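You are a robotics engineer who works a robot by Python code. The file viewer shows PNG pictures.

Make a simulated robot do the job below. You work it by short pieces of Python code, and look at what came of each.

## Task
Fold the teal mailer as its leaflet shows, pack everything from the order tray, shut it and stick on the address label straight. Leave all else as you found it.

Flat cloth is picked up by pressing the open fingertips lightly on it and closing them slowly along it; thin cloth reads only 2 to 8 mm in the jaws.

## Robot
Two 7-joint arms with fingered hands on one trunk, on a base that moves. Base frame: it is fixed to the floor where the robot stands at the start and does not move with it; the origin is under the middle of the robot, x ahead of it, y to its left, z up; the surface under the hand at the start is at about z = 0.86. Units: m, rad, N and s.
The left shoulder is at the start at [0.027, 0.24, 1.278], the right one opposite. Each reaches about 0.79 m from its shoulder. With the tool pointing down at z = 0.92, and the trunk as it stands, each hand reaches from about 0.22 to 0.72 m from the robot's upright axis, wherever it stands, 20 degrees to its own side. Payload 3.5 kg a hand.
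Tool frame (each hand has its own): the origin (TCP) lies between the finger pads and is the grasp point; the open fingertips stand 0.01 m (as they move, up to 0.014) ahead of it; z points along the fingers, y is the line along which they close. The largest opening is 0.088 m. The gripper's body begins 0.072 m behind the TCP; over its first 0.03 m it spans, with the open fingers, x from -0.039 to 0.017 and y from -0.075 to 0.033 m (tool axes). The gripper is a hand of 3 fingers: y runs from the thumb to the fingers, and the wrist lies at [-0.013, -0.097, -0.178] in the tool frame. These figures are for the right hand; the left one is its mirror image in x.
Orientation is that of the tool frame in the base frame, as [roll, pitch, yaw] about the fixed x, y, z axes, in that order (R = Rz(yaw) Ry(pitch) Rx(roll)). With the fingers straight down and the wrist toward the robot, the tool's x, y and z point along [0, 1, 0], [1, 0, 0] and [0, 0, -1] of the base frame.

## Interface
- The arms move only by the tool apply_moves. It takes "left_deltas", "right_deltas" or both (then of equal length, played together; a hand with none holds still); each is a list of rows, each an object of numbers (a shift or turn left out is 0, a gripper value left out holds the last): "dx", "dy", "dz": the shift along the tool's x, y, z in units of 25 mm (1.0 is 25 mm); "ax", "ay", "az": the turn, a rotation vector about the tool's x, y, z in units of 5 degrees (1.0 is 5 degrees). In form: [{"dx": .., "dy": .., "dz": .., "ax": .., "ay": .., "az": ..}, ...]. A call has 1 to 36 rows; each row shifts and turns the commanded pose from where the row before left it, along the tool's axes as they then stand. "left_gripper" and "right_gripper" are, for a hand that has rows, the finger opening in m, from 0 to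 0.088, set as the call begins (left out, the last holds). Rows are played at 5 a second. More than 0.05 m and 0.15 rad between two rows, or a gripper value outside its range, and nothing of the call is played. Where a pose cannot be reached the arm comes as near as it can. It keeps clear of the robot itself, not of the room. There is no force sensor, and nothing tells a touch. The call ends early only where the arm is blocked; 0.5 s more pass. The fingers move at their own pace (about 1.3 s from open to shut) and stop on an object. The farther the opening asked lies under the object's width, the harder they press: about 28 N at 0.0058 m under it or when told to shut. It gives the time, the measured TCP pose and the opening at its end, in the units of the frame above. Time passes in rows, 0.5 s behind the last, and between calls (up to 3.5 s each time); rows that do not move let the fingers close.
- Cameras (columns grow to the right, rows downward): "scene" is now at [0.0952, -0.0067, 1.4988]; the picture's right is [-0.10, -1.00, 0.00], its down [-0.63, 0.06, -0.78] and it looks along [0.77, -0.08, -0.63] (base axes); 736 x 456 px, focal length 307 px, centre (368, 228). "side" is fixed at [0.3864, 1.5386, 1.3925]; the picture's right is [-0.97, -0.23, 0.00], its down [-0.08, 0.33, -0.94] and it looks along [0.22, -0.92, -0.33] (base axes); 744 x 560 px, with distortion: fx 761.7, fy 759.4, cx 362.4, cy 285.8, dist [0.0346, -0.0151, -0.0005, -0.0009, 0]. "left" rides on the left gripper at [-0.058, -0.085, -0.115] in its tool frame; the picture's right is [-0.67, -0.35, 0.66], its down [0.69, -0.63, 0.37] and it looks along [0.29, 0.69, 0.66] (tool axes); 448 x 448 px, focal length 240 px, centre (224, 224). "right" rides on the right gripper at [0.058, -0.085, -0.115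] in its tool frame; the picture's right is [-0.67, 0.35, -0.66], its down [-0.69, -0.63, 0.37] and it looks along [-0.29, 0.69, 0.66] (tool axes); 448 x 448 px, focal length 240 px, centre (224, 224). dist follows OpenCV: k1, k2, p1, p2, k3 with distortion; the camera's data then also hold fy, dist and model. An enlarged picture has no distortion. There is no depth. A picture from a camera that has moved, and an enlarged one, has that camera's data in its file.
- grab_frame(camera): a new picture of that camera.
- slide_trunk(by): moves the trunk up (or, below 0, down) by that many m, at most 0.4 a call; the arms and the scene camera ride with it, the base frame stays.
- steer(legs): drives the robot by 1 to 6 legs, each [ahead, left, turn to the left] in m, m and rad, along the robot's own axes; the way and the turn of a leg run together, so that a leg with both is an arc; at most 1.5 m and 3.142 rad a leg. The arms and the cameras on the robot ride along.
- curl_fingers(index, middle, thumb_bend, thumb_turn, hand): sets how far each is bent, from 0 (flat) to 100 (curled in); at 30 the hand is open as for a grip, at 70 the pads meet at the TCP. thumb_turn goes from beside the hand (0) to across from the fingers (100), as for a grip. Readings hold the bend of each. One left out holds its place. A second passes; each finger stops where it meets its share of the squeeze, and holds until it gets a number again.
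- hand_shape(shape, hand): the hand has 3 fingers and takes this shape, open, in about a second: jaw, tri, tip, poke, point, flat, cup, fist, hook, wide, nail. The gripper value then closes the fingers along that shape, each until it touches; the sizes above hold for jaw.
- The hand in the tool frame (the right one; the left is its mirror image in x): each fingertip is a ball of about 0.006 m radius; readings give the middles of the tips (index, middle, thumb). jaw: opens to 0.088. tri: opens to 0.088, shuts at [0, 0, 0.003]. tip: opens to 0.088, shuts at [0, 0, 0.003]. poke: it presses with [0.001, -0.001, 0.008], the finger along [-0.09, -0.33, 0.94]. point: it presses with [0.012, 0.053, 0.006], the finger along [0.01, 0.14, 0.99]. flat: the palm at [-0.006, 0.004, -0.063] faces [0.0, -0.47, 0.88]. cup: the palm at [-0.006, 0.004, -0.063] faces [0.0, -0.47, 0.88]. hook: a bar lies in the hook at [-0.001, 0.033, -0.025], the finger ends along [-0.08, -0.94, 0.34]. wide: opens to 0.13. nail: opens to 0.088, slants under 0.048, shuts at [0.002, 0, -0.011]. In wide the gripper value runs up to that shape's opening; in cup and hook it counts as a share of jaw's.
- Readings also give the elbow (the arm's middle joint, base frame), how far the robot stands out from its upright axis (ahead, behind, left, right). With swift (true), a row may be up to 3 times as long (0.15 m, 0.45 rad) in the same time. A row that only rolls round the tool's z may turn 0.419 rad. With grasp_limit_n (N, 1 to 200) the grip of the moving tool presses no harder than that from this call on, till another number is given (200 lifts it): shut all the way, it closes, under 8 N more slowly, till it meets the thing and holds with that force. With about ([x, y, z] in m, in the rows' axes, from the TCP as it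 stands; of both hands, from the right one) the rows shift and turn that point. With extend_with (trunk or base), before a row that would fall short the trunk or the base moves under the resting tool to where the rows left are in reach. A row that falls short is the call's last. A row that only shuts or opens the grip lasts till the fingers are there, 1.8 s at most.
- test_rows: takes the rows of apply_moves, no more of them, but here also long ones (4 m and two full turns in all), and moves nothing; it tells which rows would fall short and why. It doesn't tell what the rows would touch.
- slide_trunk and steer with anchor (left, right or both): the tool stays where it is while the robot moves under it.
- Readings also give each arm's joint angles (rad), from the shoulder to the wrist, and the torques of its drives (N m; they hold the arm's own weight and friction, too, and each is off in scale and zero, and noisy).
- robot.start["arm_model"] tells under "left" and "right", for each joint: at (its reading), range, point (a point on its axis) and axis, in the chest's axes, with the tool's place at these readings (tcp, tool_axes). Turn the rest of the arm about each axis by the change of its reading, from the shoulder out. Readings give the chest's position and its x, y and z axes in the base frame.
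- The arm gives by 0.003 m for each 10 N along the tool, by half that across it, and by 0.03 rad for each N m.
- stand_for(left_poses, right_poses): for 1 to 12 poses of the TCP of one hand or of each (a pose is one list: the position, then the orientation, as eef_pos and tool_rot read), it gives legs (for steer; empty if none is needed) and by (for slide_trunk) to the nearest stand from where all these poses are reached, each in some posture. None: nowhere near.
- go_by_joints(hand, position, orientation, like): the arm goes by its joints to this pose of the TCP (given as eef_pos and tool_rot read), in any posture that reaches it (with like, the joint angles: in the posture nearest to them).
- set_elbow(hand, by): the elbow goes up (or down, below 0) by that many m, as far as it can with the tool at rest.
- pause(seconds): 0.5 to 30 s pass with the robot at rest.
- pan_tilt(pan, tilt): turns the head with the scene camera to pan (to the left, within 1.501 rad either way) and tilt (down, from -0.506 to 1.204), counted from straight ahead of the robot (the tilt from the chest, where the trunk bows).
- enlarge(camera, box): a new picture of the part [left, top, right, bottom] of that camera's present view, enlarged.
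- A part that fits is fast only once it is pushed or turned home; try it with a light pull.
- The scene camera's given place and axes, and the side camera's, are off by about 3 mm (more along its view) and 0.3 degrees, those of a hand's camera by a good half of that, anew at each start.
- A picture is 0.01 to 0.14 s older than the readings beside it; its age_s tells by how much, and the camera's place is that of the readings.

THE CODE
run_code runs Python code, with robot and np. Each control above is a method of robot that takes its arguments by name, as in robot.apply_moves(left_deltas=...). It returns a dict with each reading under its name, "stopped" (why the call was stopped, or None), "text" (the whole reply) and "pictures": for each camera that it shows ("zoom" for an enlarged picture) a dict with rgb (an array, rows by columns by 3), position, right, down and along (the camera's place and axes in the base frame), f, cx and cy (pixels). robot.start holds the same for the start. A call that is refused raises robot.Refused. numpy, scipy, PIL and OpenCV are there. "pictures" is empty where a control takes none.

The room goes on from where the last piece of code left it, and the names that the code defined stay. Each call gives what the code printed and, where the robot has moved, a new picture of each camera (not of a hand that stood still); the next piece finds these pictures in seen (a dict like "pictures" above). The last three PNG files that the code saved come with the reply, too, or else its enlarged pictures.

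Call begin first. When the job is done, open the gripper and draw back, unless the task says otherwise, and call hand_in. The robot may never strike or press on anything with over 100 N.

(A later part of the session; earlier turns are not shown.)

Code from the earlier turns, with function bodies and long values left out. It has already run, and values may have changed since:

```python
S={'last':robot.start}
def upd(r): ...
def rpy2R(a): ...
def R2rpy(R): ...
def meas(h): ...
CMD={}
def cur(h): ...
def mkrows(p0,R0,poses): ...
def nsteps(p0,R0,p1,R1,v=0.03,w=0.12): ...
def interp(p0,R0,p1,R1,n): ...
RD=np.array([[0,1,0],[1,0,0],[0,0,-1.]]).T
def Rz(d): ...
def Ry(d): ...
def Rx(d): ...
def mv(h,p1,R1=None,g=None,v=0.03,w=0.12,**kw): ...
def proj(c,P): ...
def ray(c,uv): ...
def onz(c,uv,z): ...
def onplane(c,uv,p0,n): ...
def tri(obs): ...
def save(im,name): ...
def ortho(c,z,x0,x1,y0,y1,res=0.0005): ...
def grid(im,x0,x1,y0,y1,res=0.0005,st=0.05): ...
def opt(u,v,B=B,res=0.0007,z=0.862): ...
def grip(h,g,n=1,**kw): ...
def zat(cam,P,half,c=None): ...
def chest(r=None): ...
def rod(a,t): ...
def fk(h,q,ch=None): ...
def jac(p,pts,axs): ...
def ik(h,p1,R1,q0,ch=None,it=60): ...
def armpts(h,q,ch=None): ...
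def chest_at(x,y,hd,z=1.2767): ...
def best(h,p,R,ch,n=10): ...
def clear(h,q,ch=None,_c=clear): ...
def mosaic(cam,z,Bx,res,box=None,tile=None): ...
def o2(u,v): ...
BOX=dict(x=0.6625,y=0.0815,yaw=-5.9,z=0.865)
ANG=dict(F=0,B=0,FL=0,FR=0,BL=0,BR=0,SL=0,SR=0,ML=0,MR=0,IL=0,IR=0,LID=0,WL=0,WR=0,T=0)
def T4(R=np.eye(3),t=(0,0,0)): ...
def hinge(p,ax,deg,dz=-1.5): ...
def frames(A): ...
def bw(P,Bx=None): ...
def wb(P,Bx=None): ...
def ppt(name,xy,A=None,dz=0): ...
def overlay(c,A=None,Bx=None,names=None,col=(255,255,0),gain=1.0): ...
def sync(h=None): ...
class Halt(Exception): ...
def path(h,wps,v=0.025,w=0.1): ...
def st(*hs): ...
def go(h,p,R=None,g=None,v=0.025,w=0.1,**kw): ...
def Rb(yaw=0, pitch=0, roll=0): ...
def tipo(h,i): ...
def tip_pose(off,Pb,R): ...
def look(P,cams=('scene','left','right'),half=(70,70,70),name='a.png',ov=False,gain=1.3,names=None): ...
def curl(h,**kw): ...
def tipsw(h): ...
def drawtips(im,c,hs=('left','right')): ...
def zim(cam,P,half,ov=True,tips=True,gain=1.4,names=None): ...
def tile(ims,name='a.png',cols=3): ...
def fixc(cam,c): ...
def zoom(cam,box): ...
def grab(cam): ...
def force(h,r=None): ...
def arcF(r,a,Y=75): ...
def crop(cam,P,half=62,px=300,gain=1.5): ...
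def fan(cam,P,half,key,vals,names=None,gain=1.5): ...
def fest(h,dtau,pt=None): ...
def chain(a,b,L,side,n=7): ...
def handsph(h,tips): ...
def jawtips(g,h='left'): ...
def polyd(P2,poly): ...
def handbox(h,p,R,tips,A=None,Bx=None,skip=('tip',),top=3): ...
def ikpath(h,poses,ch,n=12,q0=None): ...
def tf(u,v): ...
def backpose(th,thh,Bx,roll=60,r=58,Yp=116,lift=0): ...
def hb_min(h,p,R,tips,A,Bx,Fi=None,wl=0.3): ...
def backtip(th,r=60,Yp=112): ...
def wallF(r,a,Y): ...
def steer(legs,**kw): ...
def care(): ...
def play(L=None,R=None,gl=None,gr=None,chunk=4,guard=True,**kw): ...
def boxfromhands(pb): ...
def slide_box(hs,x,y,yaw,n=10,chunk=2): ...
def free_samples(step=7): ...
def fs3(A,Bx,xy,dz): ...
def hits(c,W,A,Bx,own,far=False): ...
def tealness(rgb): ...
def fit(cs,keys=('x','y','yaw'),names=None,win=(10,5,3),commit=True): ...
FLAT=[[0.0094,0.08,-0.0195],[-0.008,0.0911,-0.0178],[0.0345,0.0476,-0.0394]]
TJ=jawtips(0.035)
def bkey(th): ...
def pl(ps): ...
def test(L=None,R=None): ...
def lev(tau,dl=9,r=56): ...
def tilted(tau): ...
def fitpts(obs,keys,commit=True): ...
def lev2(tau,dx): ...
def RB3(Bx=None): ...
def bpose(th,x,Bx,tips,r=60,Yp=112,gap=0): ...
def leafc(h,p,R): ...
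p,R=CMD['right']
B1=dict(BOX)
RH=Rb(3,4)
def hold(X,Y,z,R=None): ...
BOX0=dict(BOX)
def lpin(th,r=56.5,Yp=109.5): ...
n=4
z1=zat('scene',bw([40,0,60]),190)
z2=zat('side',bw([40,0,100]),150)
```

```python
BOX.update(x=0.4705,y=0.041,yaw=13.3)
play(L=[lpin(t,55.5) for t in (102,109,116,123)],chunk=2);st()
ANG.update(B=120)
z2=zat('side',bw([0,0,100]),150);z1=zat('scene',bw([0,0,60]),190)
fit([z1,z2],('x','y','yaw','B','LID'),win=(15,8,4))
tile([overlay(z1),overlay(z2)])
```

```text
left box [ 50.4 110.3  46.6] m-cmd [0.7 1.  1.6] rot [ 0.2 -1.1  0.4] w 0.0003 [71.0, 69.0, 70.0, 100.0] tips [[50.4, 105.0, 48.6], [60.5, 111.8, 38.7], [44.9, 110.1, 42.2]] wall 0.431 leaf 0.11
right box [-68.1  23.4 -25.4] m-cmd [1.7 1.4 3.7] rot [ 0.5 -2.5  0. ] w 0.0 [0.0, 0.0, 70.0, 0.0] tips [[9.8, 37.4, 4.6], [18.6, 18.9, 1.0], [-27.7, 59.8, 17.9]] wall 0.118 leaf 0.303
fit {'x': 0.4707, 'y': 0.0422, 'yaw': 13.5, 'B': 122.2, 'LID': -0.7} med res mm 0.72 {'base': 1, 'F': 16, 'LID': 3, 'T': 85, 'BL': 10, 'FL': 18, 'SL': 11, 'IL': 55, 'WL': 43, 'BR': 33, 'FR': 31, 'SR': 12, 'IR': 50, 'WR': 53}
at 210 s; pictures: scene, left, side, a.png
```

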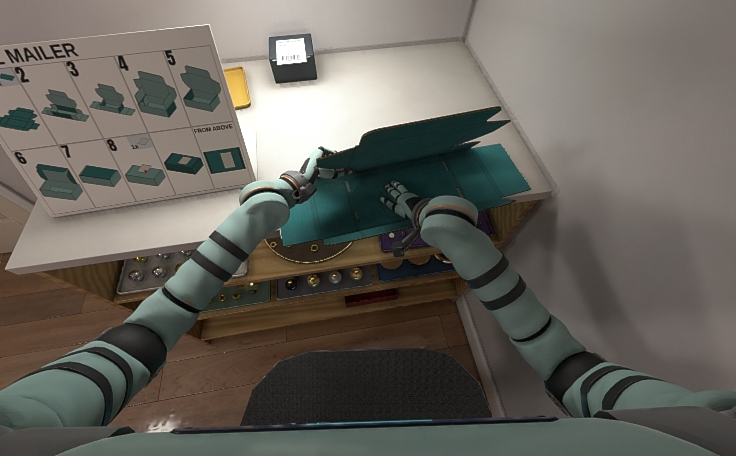

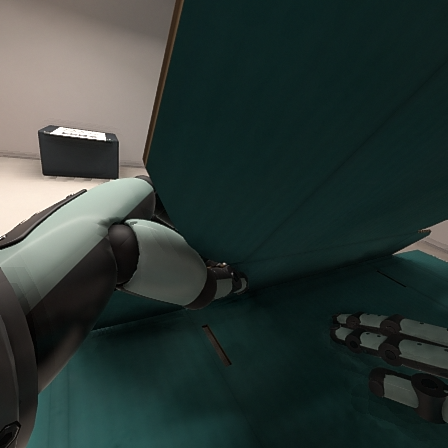

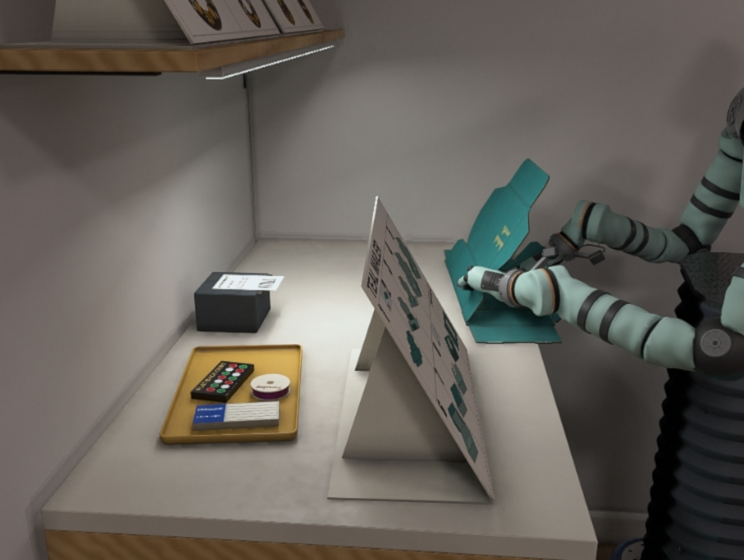

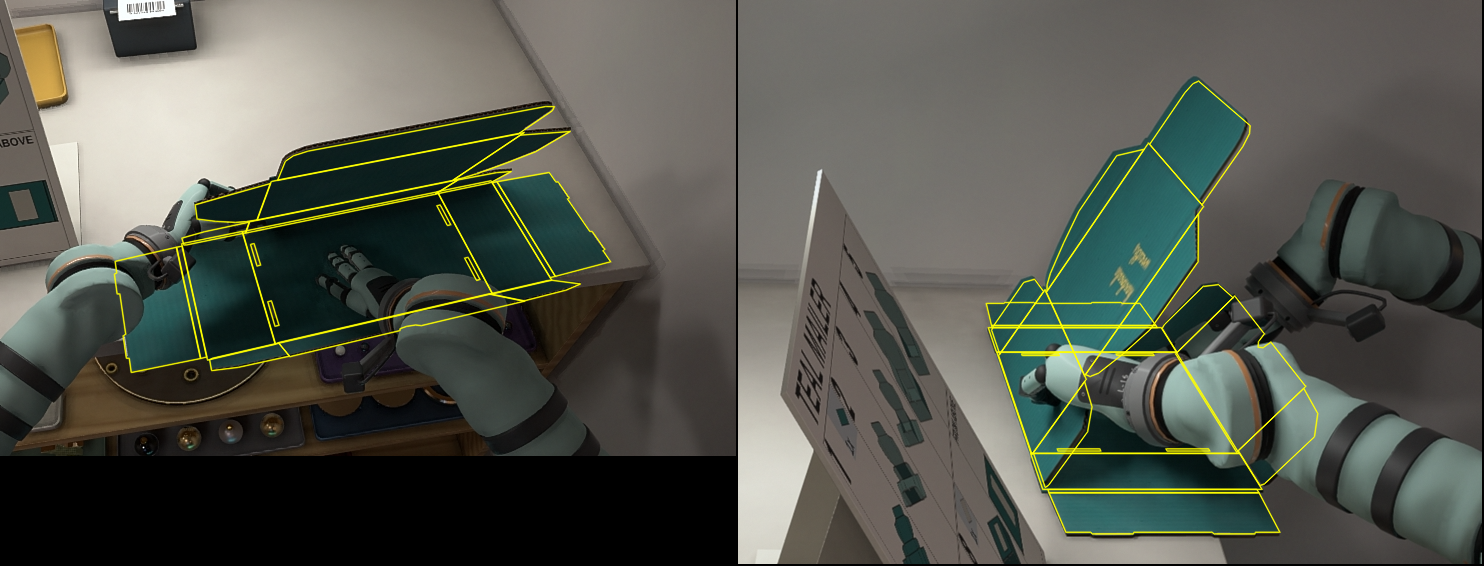

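```python
play(L=[lpin(t,55.5) for t in (130,137)],chunk=2);st()
ANG.update(B=136)
z2=zat('side',bw([0,0,100]),150);fit([z2],('B','LID'),win=(15,8,4));im=overlay(z2)
play(L=[lpin(t,55.5) for t in (128,119,110,101,92)],chunk=3)
play(L=[CMD['left']]*3,gl=0.035,grasp_limit_n=200)
ANG.update(B=90,LID=0)
z2=zat('side',bw([0,0,100]),150);z1=zat('scene',bw([0,0,60]),190)
fit([z1,z2],('x','y','yaw','B','LID','F'),win=(20,8,4));st()
tile([im,overlay(z2)])
```

```text
left box [ 40.3 109.5  40. ] m-cmd [1.2 0.3 3.6] rot [ 0.1 -1.3  0.4] w 0.0003 [71.0, 69.0, 70.0, 100.0] tips [[41.2, 104.7, 43.2], [52.4, 111.6, 33.3], [35.7, 109.6, 34.7]] wall 0.431 leaf 0.111
right box [-68.3  22.6 -24.9] m-cmd [1.9 1.6 4.2] rot [ 0.6 -2.7  0.1] w 0.0 [0.0, 0.0, 70.0, 0.0] tips [[9.5, 36.5, 5.4], [18.8, 17.6, 1.9], [-28.0, 58.9, 18.5]] wall 0.118 leaf 0.302
fit {'B': 134.0, 'LID': -1.2} med res mm 0.66 {'base': 1, 'LID': 2, 'T': 44, 'BL': 9, 'SL': 10, 'IL': 38, 'WL': 9, 'BR': 24, 'SR': 10, 'IR': 12, 'WR': 30}
fit {'x': 0.47, 'y': 0.0419, 'yaw': 13.5, 'B': 87.0, 'LID': -0.3, 'F': 50.4} med res mm 0.87 {'base': 1, 'F': 15, 'LID': 3, 'T': 30, 'BL': 15, 'FL': 21, 'SL': 10, 'IL': 70, 'WL': 34, 'BR': 29, 'FR': 13, 'SR': 11, 'IR': 60, 'WR': 39}
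left box [ 78.2 110.6  53.6] m-cmd [-0.7  0.9 -0.4] rot [ 0.1 -0.2 -0. ] w 0.035 [55.0, 54.0, 55.0, 100.0] tips [[101.4, 106.3, 52.5], [98.6, 111.9, 40.1], [54.3, 108.6, 56.8]] wall 0.436 leaf 0.099
right box [-67.2  23.  -25.1] m-cmd [2.2 1.8 4. ] rot [ 0.5 -2.5  0. ] w 0.0 [0.0, 1.0, 70.0, 0.0] tips [[10.8, 36.6, 4.9], [19.1, 17.7, 2.1], [-26.5, 59.2, 18.2]] wall 0.12 leaf 0.3
at 215 s; pictures: scene, left, side, a.png
```

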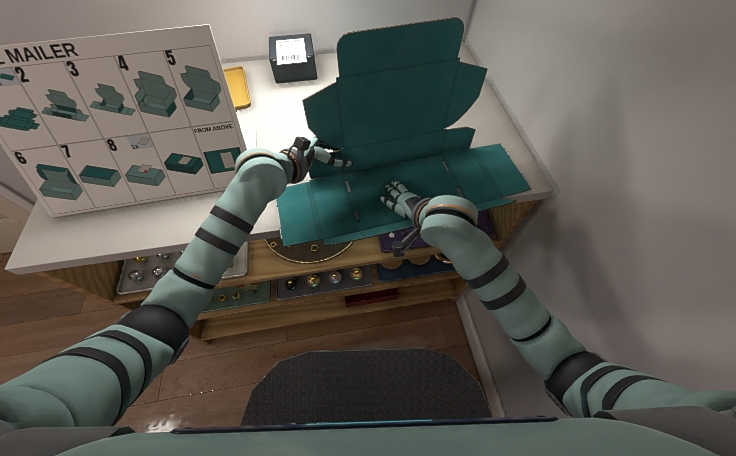

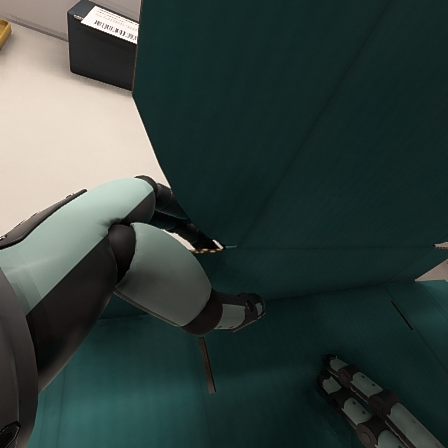

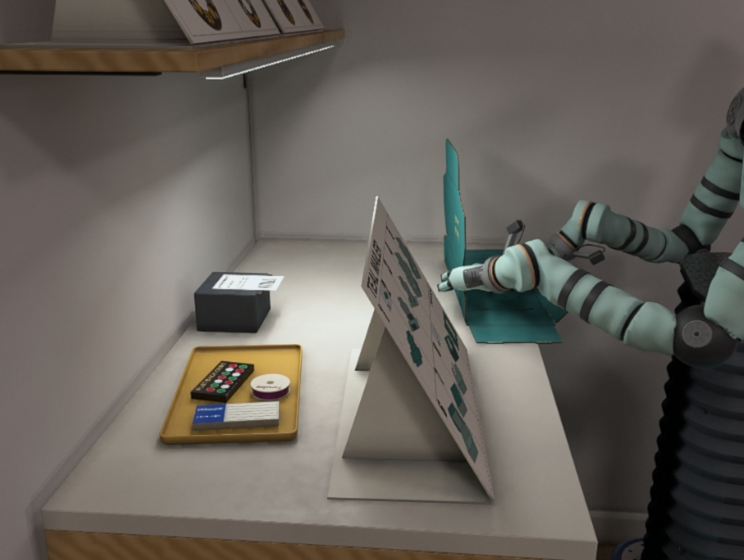

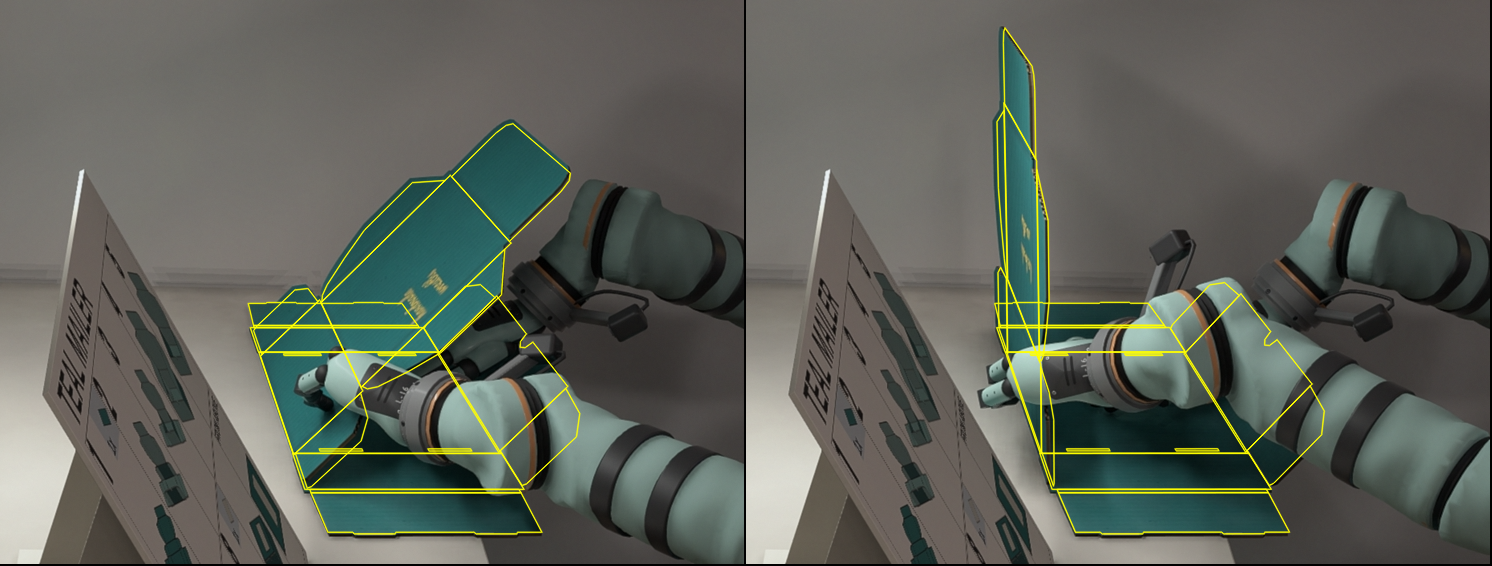

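```python
for k in range(3):
    upd(robot.pause(seconds=20))
    z2=zat('side',bw([0,0,100]),150);z1=zat('scene',bw([0,0,60]),190)
    fit([z1,z2],('B','LID','F'),win=(8,4))
```

```text
fit {'B': 87.1, 'LID': -0.4, 'F': 50.4} med res mm 0.89 {'base': 1, 'F': 15, 'LID': 3, 'T': 30, 'BL': 16, 'FL': 21, 'SL': 10, 'IL': 70, 'WL': 36, 'BR': 30, 'FR': 13, 'SR': 11, 'IR': 60, 'WR': 39}
fit {'B': 86.9, 'LID': -0.1, 'F': 50.5} med res mm 0.87 {'base': 1, 'F': 15, 'LID': 3, 'T': 30, 'BL': 16, 'FL': 21, 'SL': 11, 'IL': 70, 'WL': 34, 'BR': 31, 'FR': 13, 'SR': 11, 'IR': 60, 'WR': 39}
fit {'B': 87.0, 'LID': -0.3, 'F': 50.5} med res mm 0.87 {'base': 1, 'F': 15, 'LID': 3, 'T': 30, 'BL': 16, 'FL': 21, 'SL': 10, 'IL': 70, 'WL': 34, 'BR': 30, 'FR': 13, 'SR': 11, 'IR': 60, 'WR': 39}
at 275 s; pictures: scene, side, 500_zoom.png, 503_zoom.png, 505_zoom.png
```

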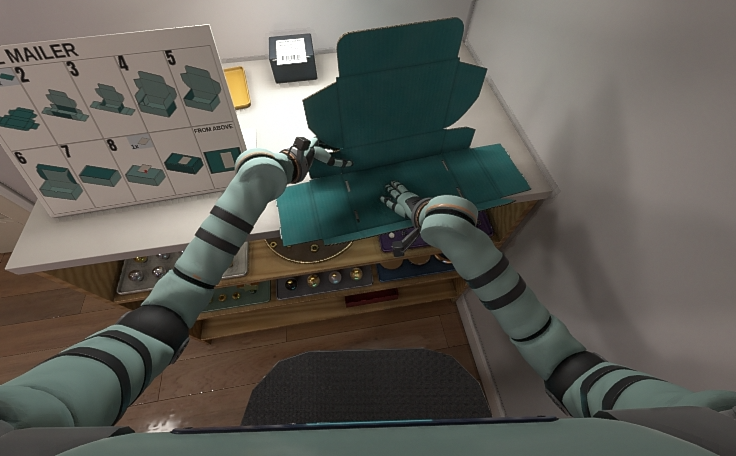

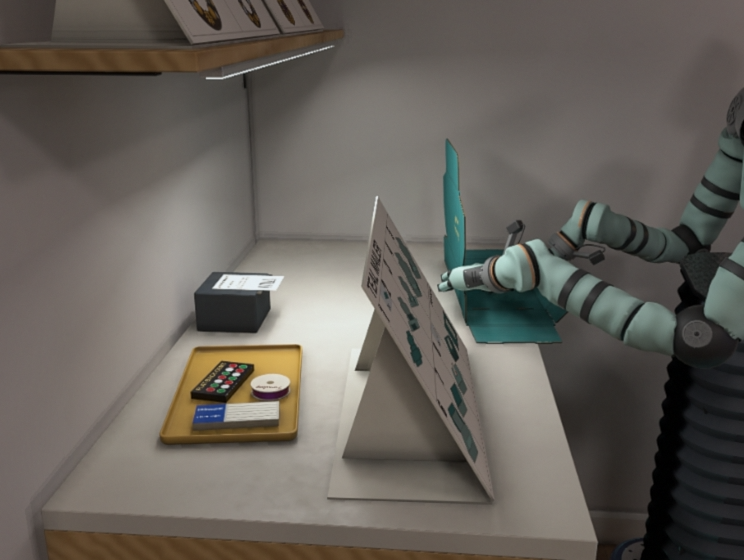

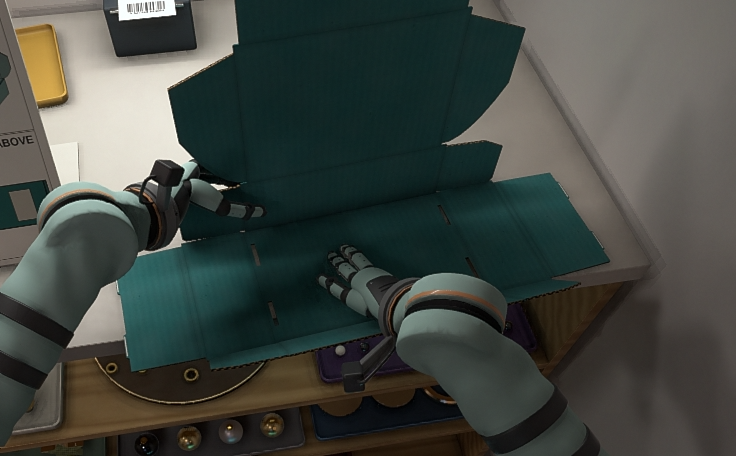

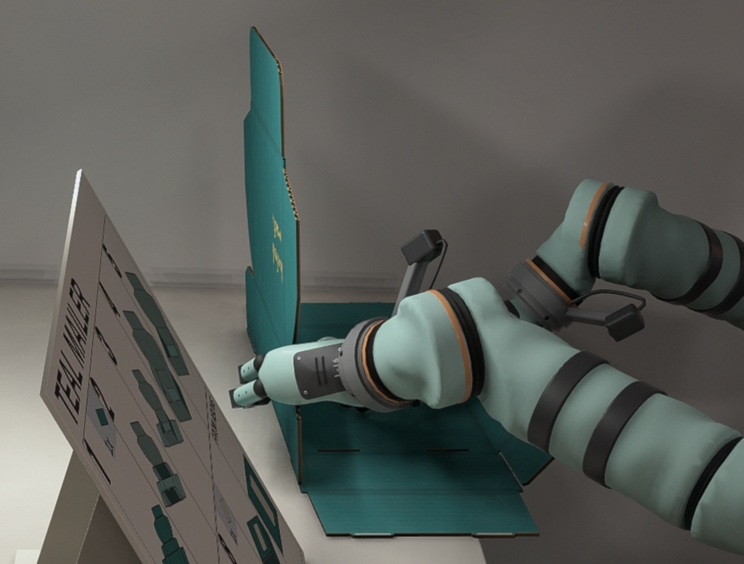

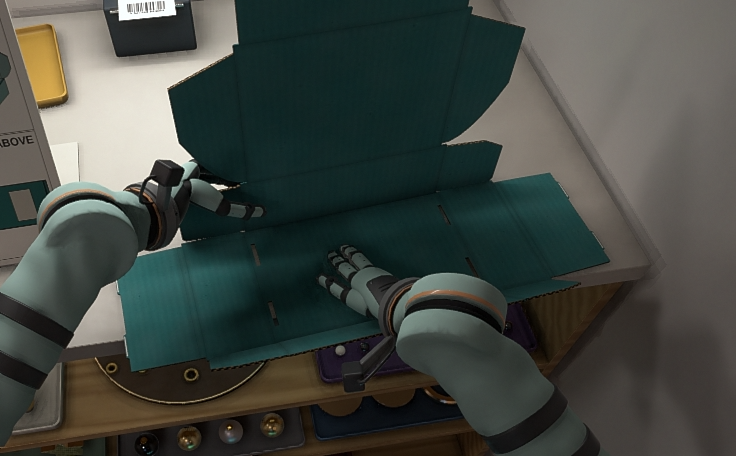

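```python
play(L=[lpin(88,55.5)]*4,gl=0.0,grasp_limit_n=25)
play(R=path('right',[hold(18,20,10),hold(3,20,10),hold(3,20,-5)],v=0.01),chunk=5)
play(L=[lpin(t,55.5) for t in (98,108,118,127,135,142)],chunk=3);st()
ANG.update(B=139)
z2=zat('side',bw([0,0,100]),150);fit([z2],('B','LID'),win=(15,8,4));im=overlay(z2)
play(L=[lpin(t,55.5) for t in (132,122,112,103,95)],chunk=3)
play(L=[CMD['left']]*3,gl=0.035,grasp_limit_n=200)
ANG.update(B=90,LID=0)
z2=zat('side',bw([0,0,100]),150);z1=zat('scene',bw([0,0,60]),190)
fit([z1,z2],('x','y','yaw','B','LID','F'),win=(20,8,4))
tile([im,overlay(z2)])
```

```text
left box [ 36.9 111.1  38.5] m-cmd [0.5 1.7 5.8] rot [-0.3 -1.3  0.3] w 0.0013 [71.0, 68.0, 70.0, 100.0] tips [[37.6, 106.2, 43.7], [48.0, 111.5, 33.3], [33.6, 110.1, 35.5]] wall 0.431 leaf 0.112
right box [-85.6  24.4 -26.2] m-cmd [1.2 0.6 2.9] rot [ 0.5 -2.3  0.2] w 0.0002 [0.0, 0.0, 70.0, 0.0] tips [[-7.8, 38.1, 3.1], [2.4, 20.0, 1.5], [-45.0, 60.8, 17.0]] wall 0.117 leaf 0.309
fit {'B': 146.3, 'LID': -15.7} med res mm 1.25 {'base': 1, 'F': 1, 'LID': 1, 'T': 18, 'BL': 10, 'SL': 10, 'IL': 36, 'WL': 8, 'BR': 3, 'IR': 3, 'WR': 21}
fit {'x': 0.4599, 'y': 0.0426, 'yaw': 11.5, 'B': 88.3, 'LID': -0.5, 'F': 50.8} med res mm 0.89 {'base': 1, 'F': 17, 'LID': 4, 'T': 32, 'BL': 14, 'FL': 21, 'SL': 10, 'IL': 67, 'WL': 34, 'BR': 29, 'FR': 13, 'SR': 11, 'IR': 59, 'WR': 39}
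at 285 s; pictures: scene, right, left, side, a.png
```

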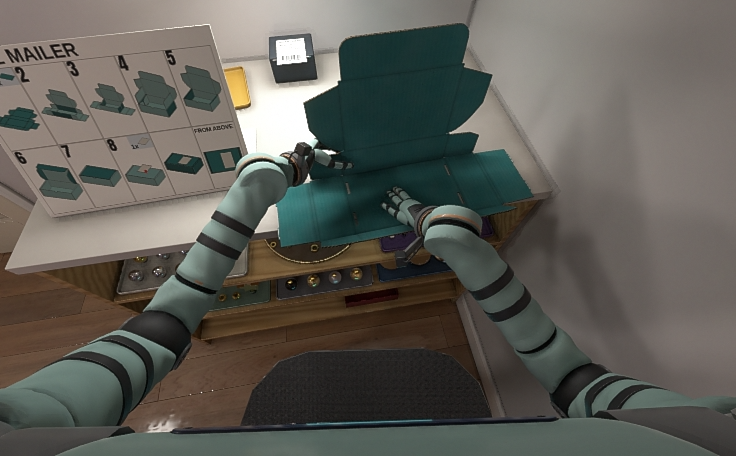

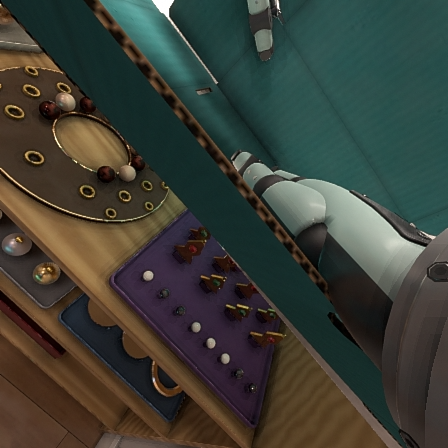

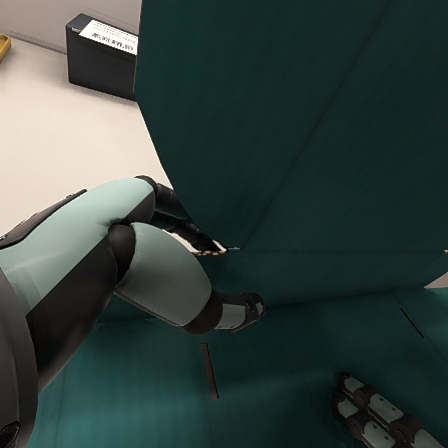

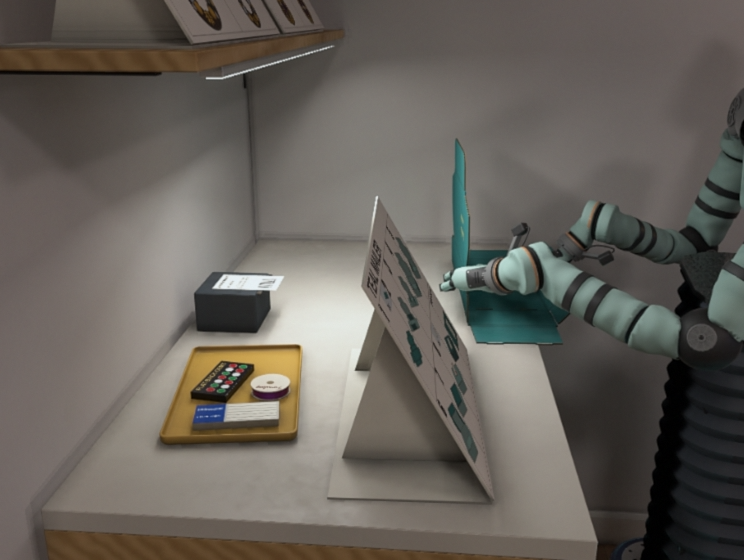

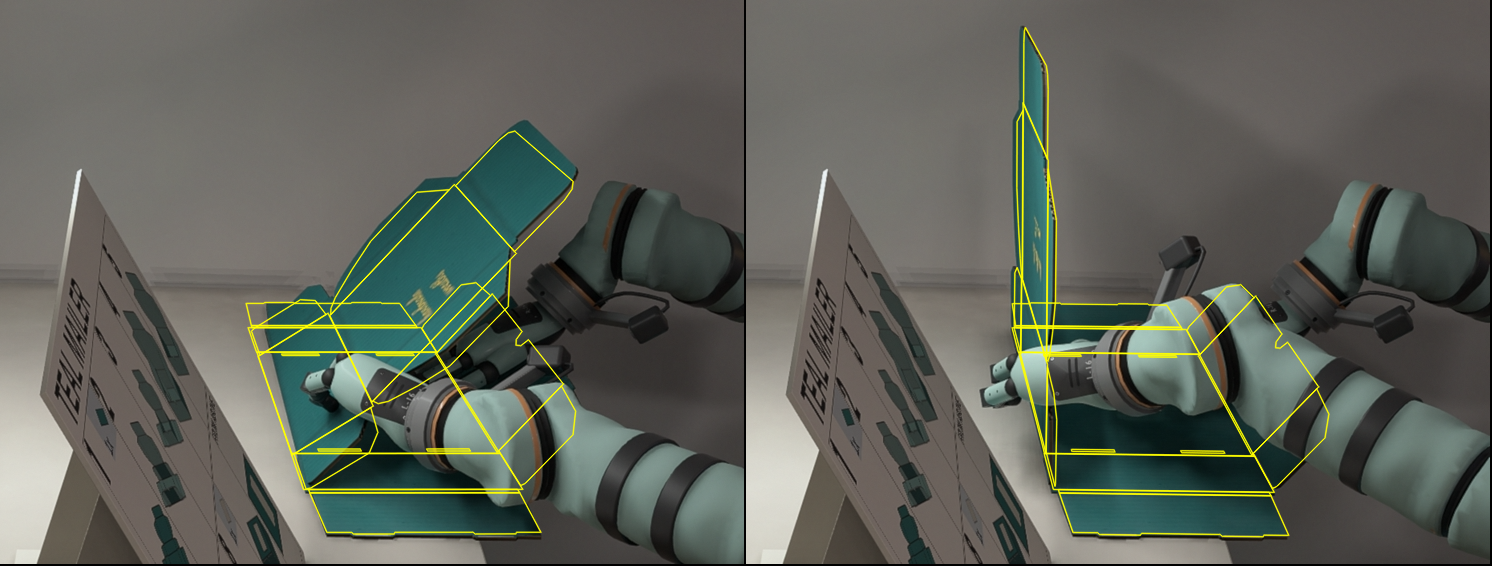

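```python
play(L=[lpin(88,55.5)]*4,gl=0.0,grasp_limit_n=25)
play(L=[lpin(t,55.5) for t in (98,108,118,127,135,141)],chunk=3);st()
ANG.update(B=138)
z2=zat('side',bw([0,0,100]),150);fit([z2],('x','yaw','B'),win=(15,8,4),commit=False);im=overlay(z2)
play(L=[lpin(t,55.5) for t in (132,122,112,103,95)],chunk=3)
play(L=[CMD['left']]*3,gl=0.035,grasp_limit_n=200)
ANG.update(B=90,LID=0)
z2=zat('side',bw([0,0,100]),150);z1=zat('scene',bw([0,0,60]),190)
fit([z1,z2],('x','y','yaw','B','F'),win=(20,8,4))
tile([im,overlay(z2)])
```

```text
left box [ 38.9 110.1  37.8] m-cmd [2.1 1.1 4.4] rot [ 0.1 -1.7  0.4] w 0.0002 [71.0, 66.0, 70.0, 100.0] tips [[39.2, 104.4, 40.5], [52.4, 109.9, 30.7], [33.7, 109.3, 34.0]] wall 0.433 leaf 0.109
right box [-75.   18.8 -24.5] m-cmd [2.9 1.  4.6] rot [ 0.5 -2.7  0.2] w 0.0002 [0.0, 0.0, 70.0, 0.0] tips [[0.9, 34.8, 5.9], [11.9, 17.1, 2.6], [-35.9, 56.6, 18.9]] wall 0.117 leaf 0.309
fit {'x': 0.4593, 'yaw': 11.5, 'B': 136.9} med res mm 0.66 {'base': 1, 'F': 5, 'LID': 2, 'T': 44, 'BL': 9, 'FL': 5, 'SL': 9, 'IL': 34, 'WL': 9, 'BR': 24, 'SR': 10, 'IR': 13, 'WR': 30}
fit {'x': 0.4599, 'y': 0.0424, 'yaw': 11.7, 'B': 95.3, 'F': 50.8} med res mm 0.85 {'base': 1, 'F': 19, 'LID': 3, 'T': 37, 'BL': 17, 'FL': 20, 'SL': 11, 'IL': 70, 'WL': 43, 'BR': 33, 'FR': 13, 'SR': 11, 'IR': 57, 'WR': 42}
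at 293 s; pictures: scene, left, side, a.png
```

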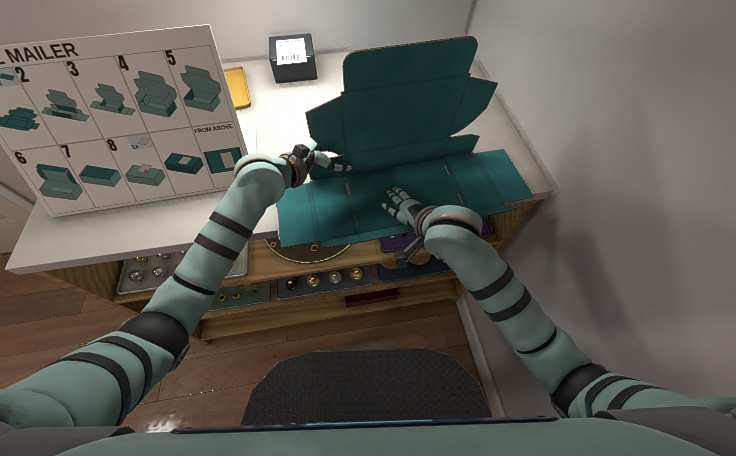

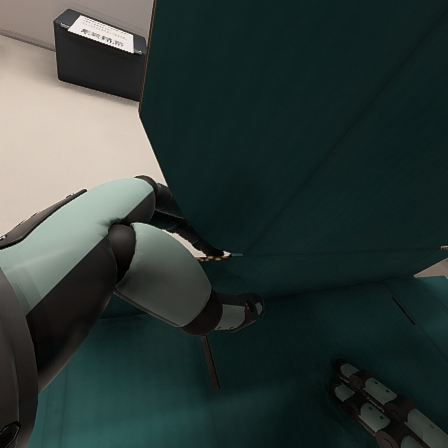

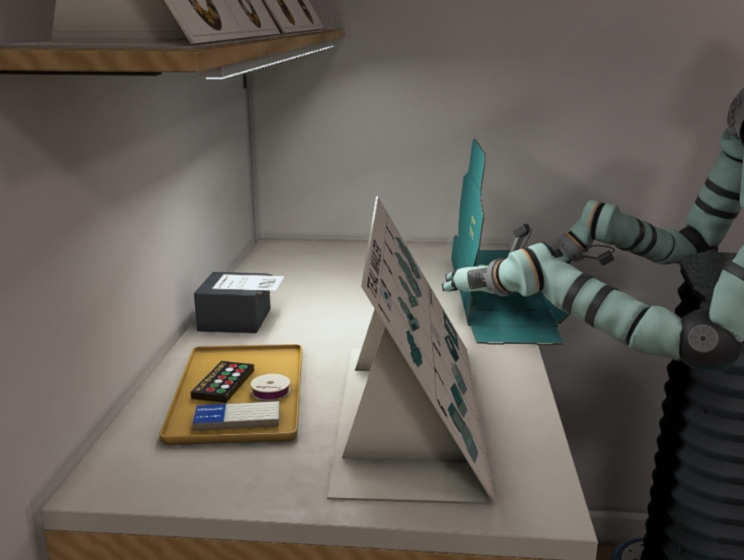

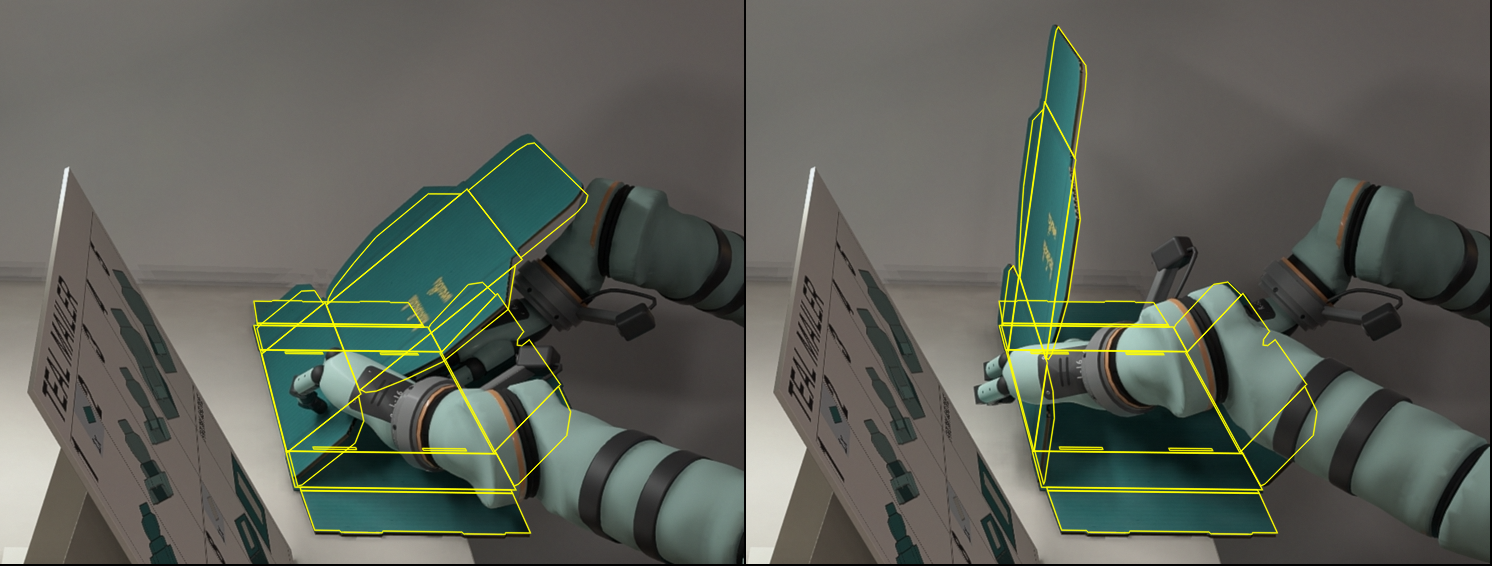

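```python
sync()
p,R=CMD['left'];d=RB3()@np.array([-0.05,0.93,0.36])
P=path('left',[(p+d*0.085,None),(bw([-10,190,135]),Rb(-35,10,-25)),(bw([-10,90,130]),Rb(-35))])
print([handbox('left',p,R,TJ,top=1,skip=())[0] for p,R in P],min(leafc('left',p,R) for p,R in P))
```

```text
[('BL:tip', 14), ('BL:tip', 13), ('BL:tip', 13), ('BL:tip', 16), ('BL:tip', 15), ('BL:tip', 17), ('WL:tip', 17), ('WL:fdist', 13), ('WL:fing', 7), ('WL:fing', 2), ('WL:fing', 4), ('WL:fing', 9), ('WL:fing', 14), ('WL:fing', 21), ('WL:fing', 19), ('WL:fing', 20), ('WL:fing', 20), ('LID:fing', 21), ('LID:fing', 22)] 0.114
at 293 s; pictures: none, as the robot has not moved
```

```python
p,R=CMD['left'];d=RB3()@np.array([-0.02,0.97,0.24])
P=path('left',[(p+d*0.095,None),(bw([10,205,95]),None),(bw([-30,170,135]),Rb(-35,10,-15)),(bw([-5,85,110]),Rb(-35))])
print([handbox('left',p,R,TJ,top=1,skip=())[0] for p,R in P],min(leafc('left',p,R) for p,R in P))
play(L=P,chunk=3)
play(R=path('right',[hold(0,10,35),hold(-30,-20,90),hold(-150,-45,85),hold(-150,-45,40)]),chunk=3)
play(L=path('left',[(bw([20,72,40]),None),(bw([20,72,12]),None)]),gl=0.05)
play(L=path('left',[(bw([20,72,5]),None)],v=0.004));st()
z2=zat('side',bw([0,0,100]),150);z1=zat('scene',bw([0,0,60]),190)
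fit([z1,z2],('x','y','yaw','B','F'),win=(20,8,4))
tile([overlay(z1),overlay(z2)])
```

```text
[('BL:tip', 14), ('BL:tip', 14), ('BL:tip', 14), ('BL:tip', 17), ('BL:tip', 11), ('BL:tip', 26), ('BL:fdist', 42), ('WL:fing', 41), ('WL:fing', 35), ('WL:fing', 30), ('WL:fing', 26), ('WL:fing', 25), ('WL:fing', 26), ('WL:fing', 27), ('WL:fing', 28), ('WL:fing', 31), ('WL:fing', 36), ('WL:fing', 41), ('WL:fing', 36), ('WL:fing', 30), ('LID:fing', 25), ('LID:fing', 19)] 0.112
['right hand out of reach, approached as far as the arm can: row 2 (row 2: joint 4 at its end (1 is at the shoulder); short by 0.009 m and 0.0 rad)'] rows 6 of 12
Traceback (most recent call last):
  File "code64", line 6, in <module>
    play(R=path('right',[hold(0,10,35),hold(-30,-20,90),hold(-150,-45,85),hold(-150,-45,40)]),chunk=3)
    ~~~~^^^^^^^^^^^^^^^^^^^^^^^^^^^^^^^^^^^^^^^^^^^^^^^^^^^^^^^^^^^^^^^^^^^^^^^^^^^^^^^^^^^^^^^^^^^^^^
  File "code41", line 27, in play
    raise Halt('stopped/short')
Halt: stopped/short
at 304 s; pictures: scene, right, left, side
```

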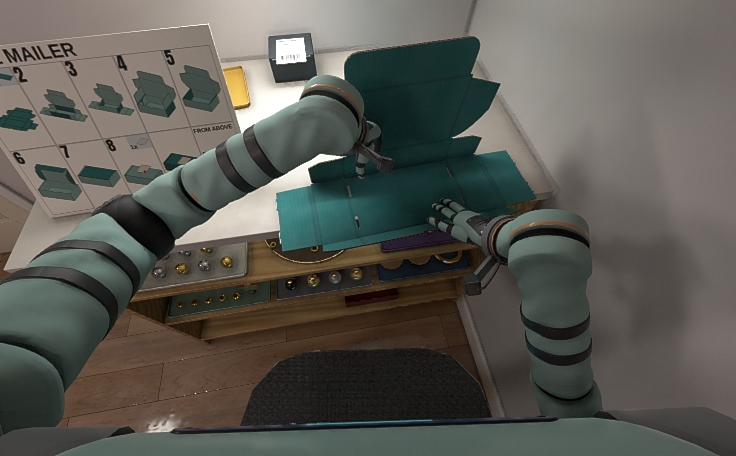

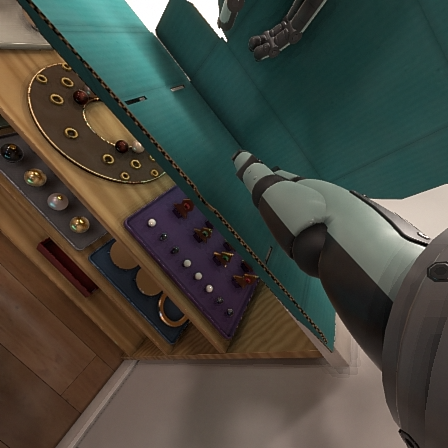

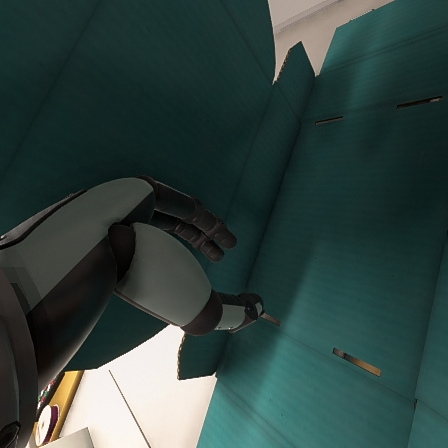

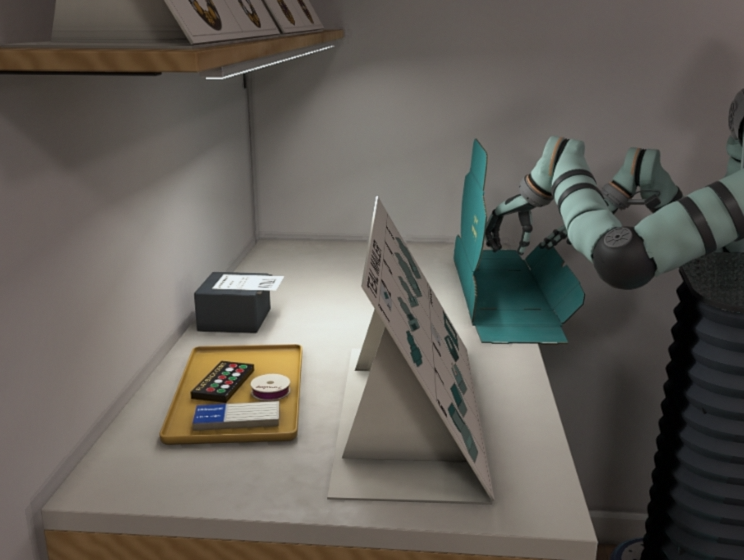

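```python
steer([[-0.07,0,0]],anchor='both');care()
def refit(keys=('x','y','yaw'),cams=('scene','side'),win=(15,8,4),show=True,names=None,commit=True,P=(0,0,50)):
    hs=dict(scene=170,side=130,left=224,right=224)
    cs=[zat(c,bw(P),hs[c]) for c in cams]
    A,Bx=fit(cs,keys,win=win,names=names,commit=commit);S['cs']=cs
    if show: tile([drawtips(overlay(c,A,Bx,gain=1.5),c) for c in cs],cols=2)
refit(('x','y','yaw','B','F'));st()
```

```text
robot [-0.1179, 0.1362, -0.004]
fit {'x': 0.4537, 'y': 0.0388, 'yaw': 12.0, 'B': 94.5, 'F': 49.7} med res mm 0.66 {'base': 1, 'F': 35, 'B': 1, 'LID': 2, 'T': 6, 'BL': 26, 'FL': 20, 'SL': 10, 'IL': 77, 'WL': 25, 'BR': 34, 'FR': 6, 'SR': 12, 'IR': 52, 'WR': 42}
left box [  3.7  84.4 111.9] m-cmd [0. 0. 0.] rot [0. 0. 0.] w 0.0356 [55.0, 54.0, 53.0, 100.0] tips [[18.7, 67.9, 109.3], [28.0, 77.9, 108.6], [-15.2, 98.5, 109.8]] wall 0.376 leaf 0.262
right box [-174.   -28.9   60.6] m-cmd [0. 0. 0.] rot [0. 0. 0.] w 0.0807 [1.0, 0.0, 70.0, 0.0] tips [[-95.8, -14.5, 83.1], [-85.7, -31.1, 78.8], [-130.4, 8.6, 99.6]] wall 0.146 leaf 0.414
at 307 s; pictures: scene, side, a.png
```

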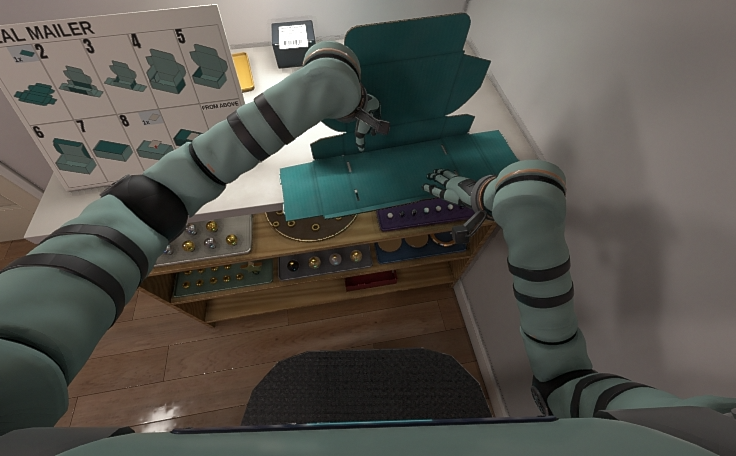

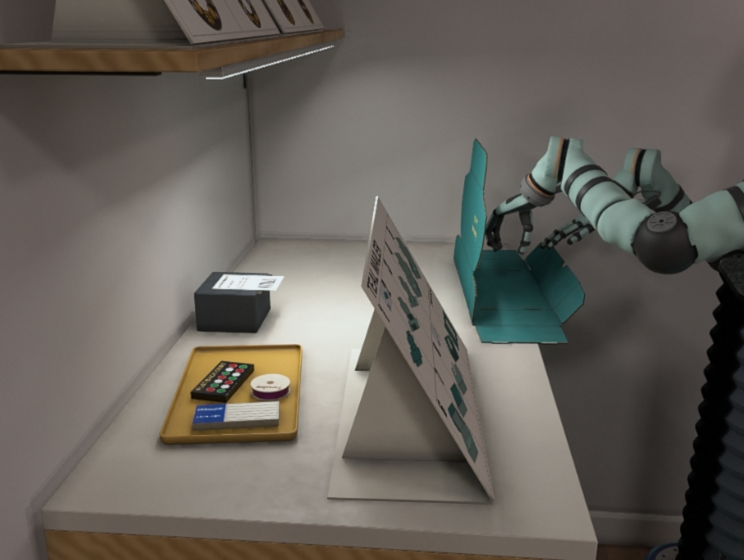

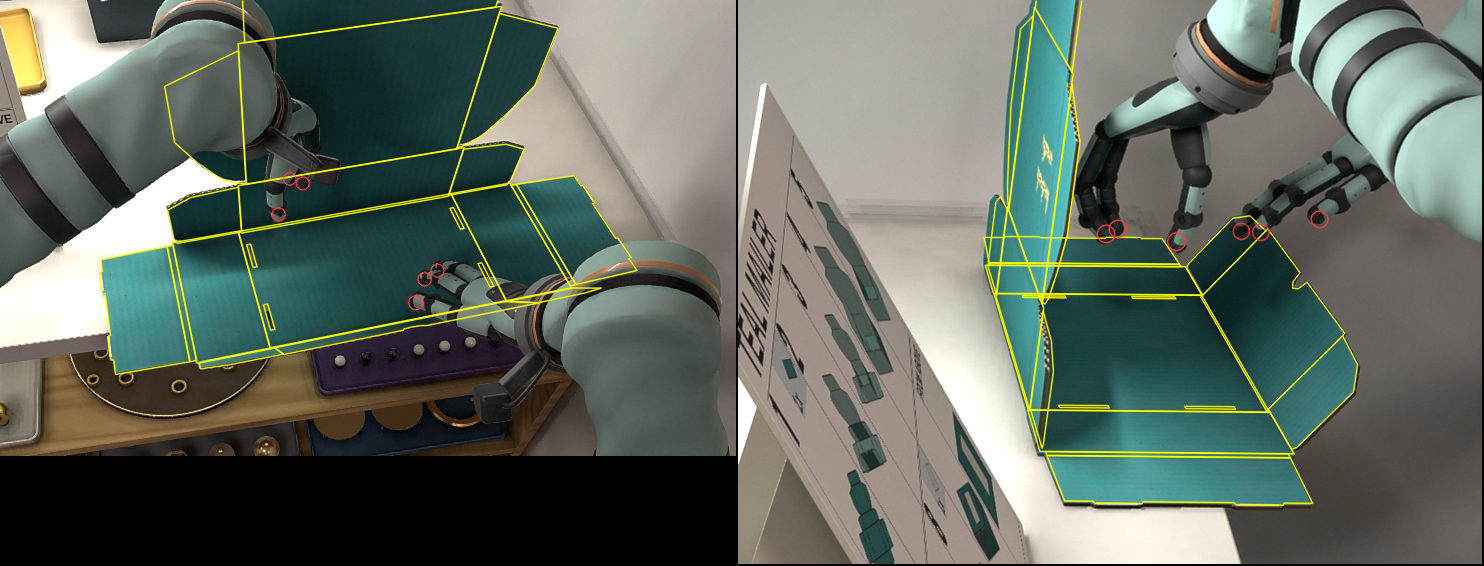

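```python
play(L=path('left',[(bw([22,72,40]),Rb(-35)),(bw([22,72,13]),None)]),gl=0.05)
play(L=path('left',[(bw([22,72,5]),None)],v=0.004))
RF=Rb(0,0)
def pushF(th,r=62,Y=-45):
    t=np.radians(th);return hold(-79.7-r*np.cos(t)-7.5*np.sin(t),Y,-1.5+r*np.sin(t)-7.5*np.cos(t),RF)
P=path('right',[hold(-150,-45,80,RF),hold(-150,-45,40,RF),pushF(45,66)]);test(R=P)
play(R=P,chunk=3);st()
play(R=[pushF(t,r) for t,r in ((54,65),(63,64),(72,63),(81,62),(90,62),(99,62),(108,62),(117,62),(126,62),(133,62),(138,62))],chunk=4);st()
ANG['F']=134
refit(('x','y','yaw','F'))
```

```text
every row is in reach
left box [20.4 72.9  9.8] m-cmd [-1.7  0.5  4.8] rot [-0.2 -0.4  0. ] w 0.0487 [48.0, 48.0, 49.0, 99.0] tips [[42.0, 52.2, 7.5], [50.3, 63.1, 6.7], [-4.8, 91.0, 7.8]] wall 0.367 leaf 0.223
right box [-222.5  -36.6   23.6] m-cmd [0.2 0.5 1.5] rot [-0.1  0.1  0.1] w 0.0 [0.0, 0.0, 70.0, 0.0] tips [[-140.9, -27.9, 43.4], [-134.2, -44.9, 40.3], [-175.7, -2.1, 61.7]] wall 0.122 leaf 0.444
left box [19.3 73.6 10.3] m-cmd [-3.   0.9  5.3] rot [-0.2 -0.5  0. ] w 0.0506 [47.0, 45.0, 48.0, 100.0] tips [[41.0, 50.7, 7.1], [51.8, 62.3, 7.4], [-7.0, 92.2, 7.5]] wall 0.367 leaf 0.224
right box [-130.4  -36.3   30.2] m-cmd [-0.8  0.6  2.4] rot [ 0.2 -0.8  0. ] w 0.0807 [1.0, 0.0, 70.0, 0.0] tips [[-50.8, -27.1, 52.3], [-35.9, -45.7, 58.3], [-84.2, -2.0, 69.2]] wall 0.127 leaf 0.395
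fit {'x': 0.4565, 'y': 0.04, 'yaw': 13.3, 'F': 153.7} med res mm 1.62 {'BL': 8, 'FL': 10, 'SL': 25, 'IL': 20, 'WL': 26, 'BR': 1, 'SR': 4, 'IR': 9, 'WR': 2}
at 316 s; pictures: scene, right, left, side, a.png
```

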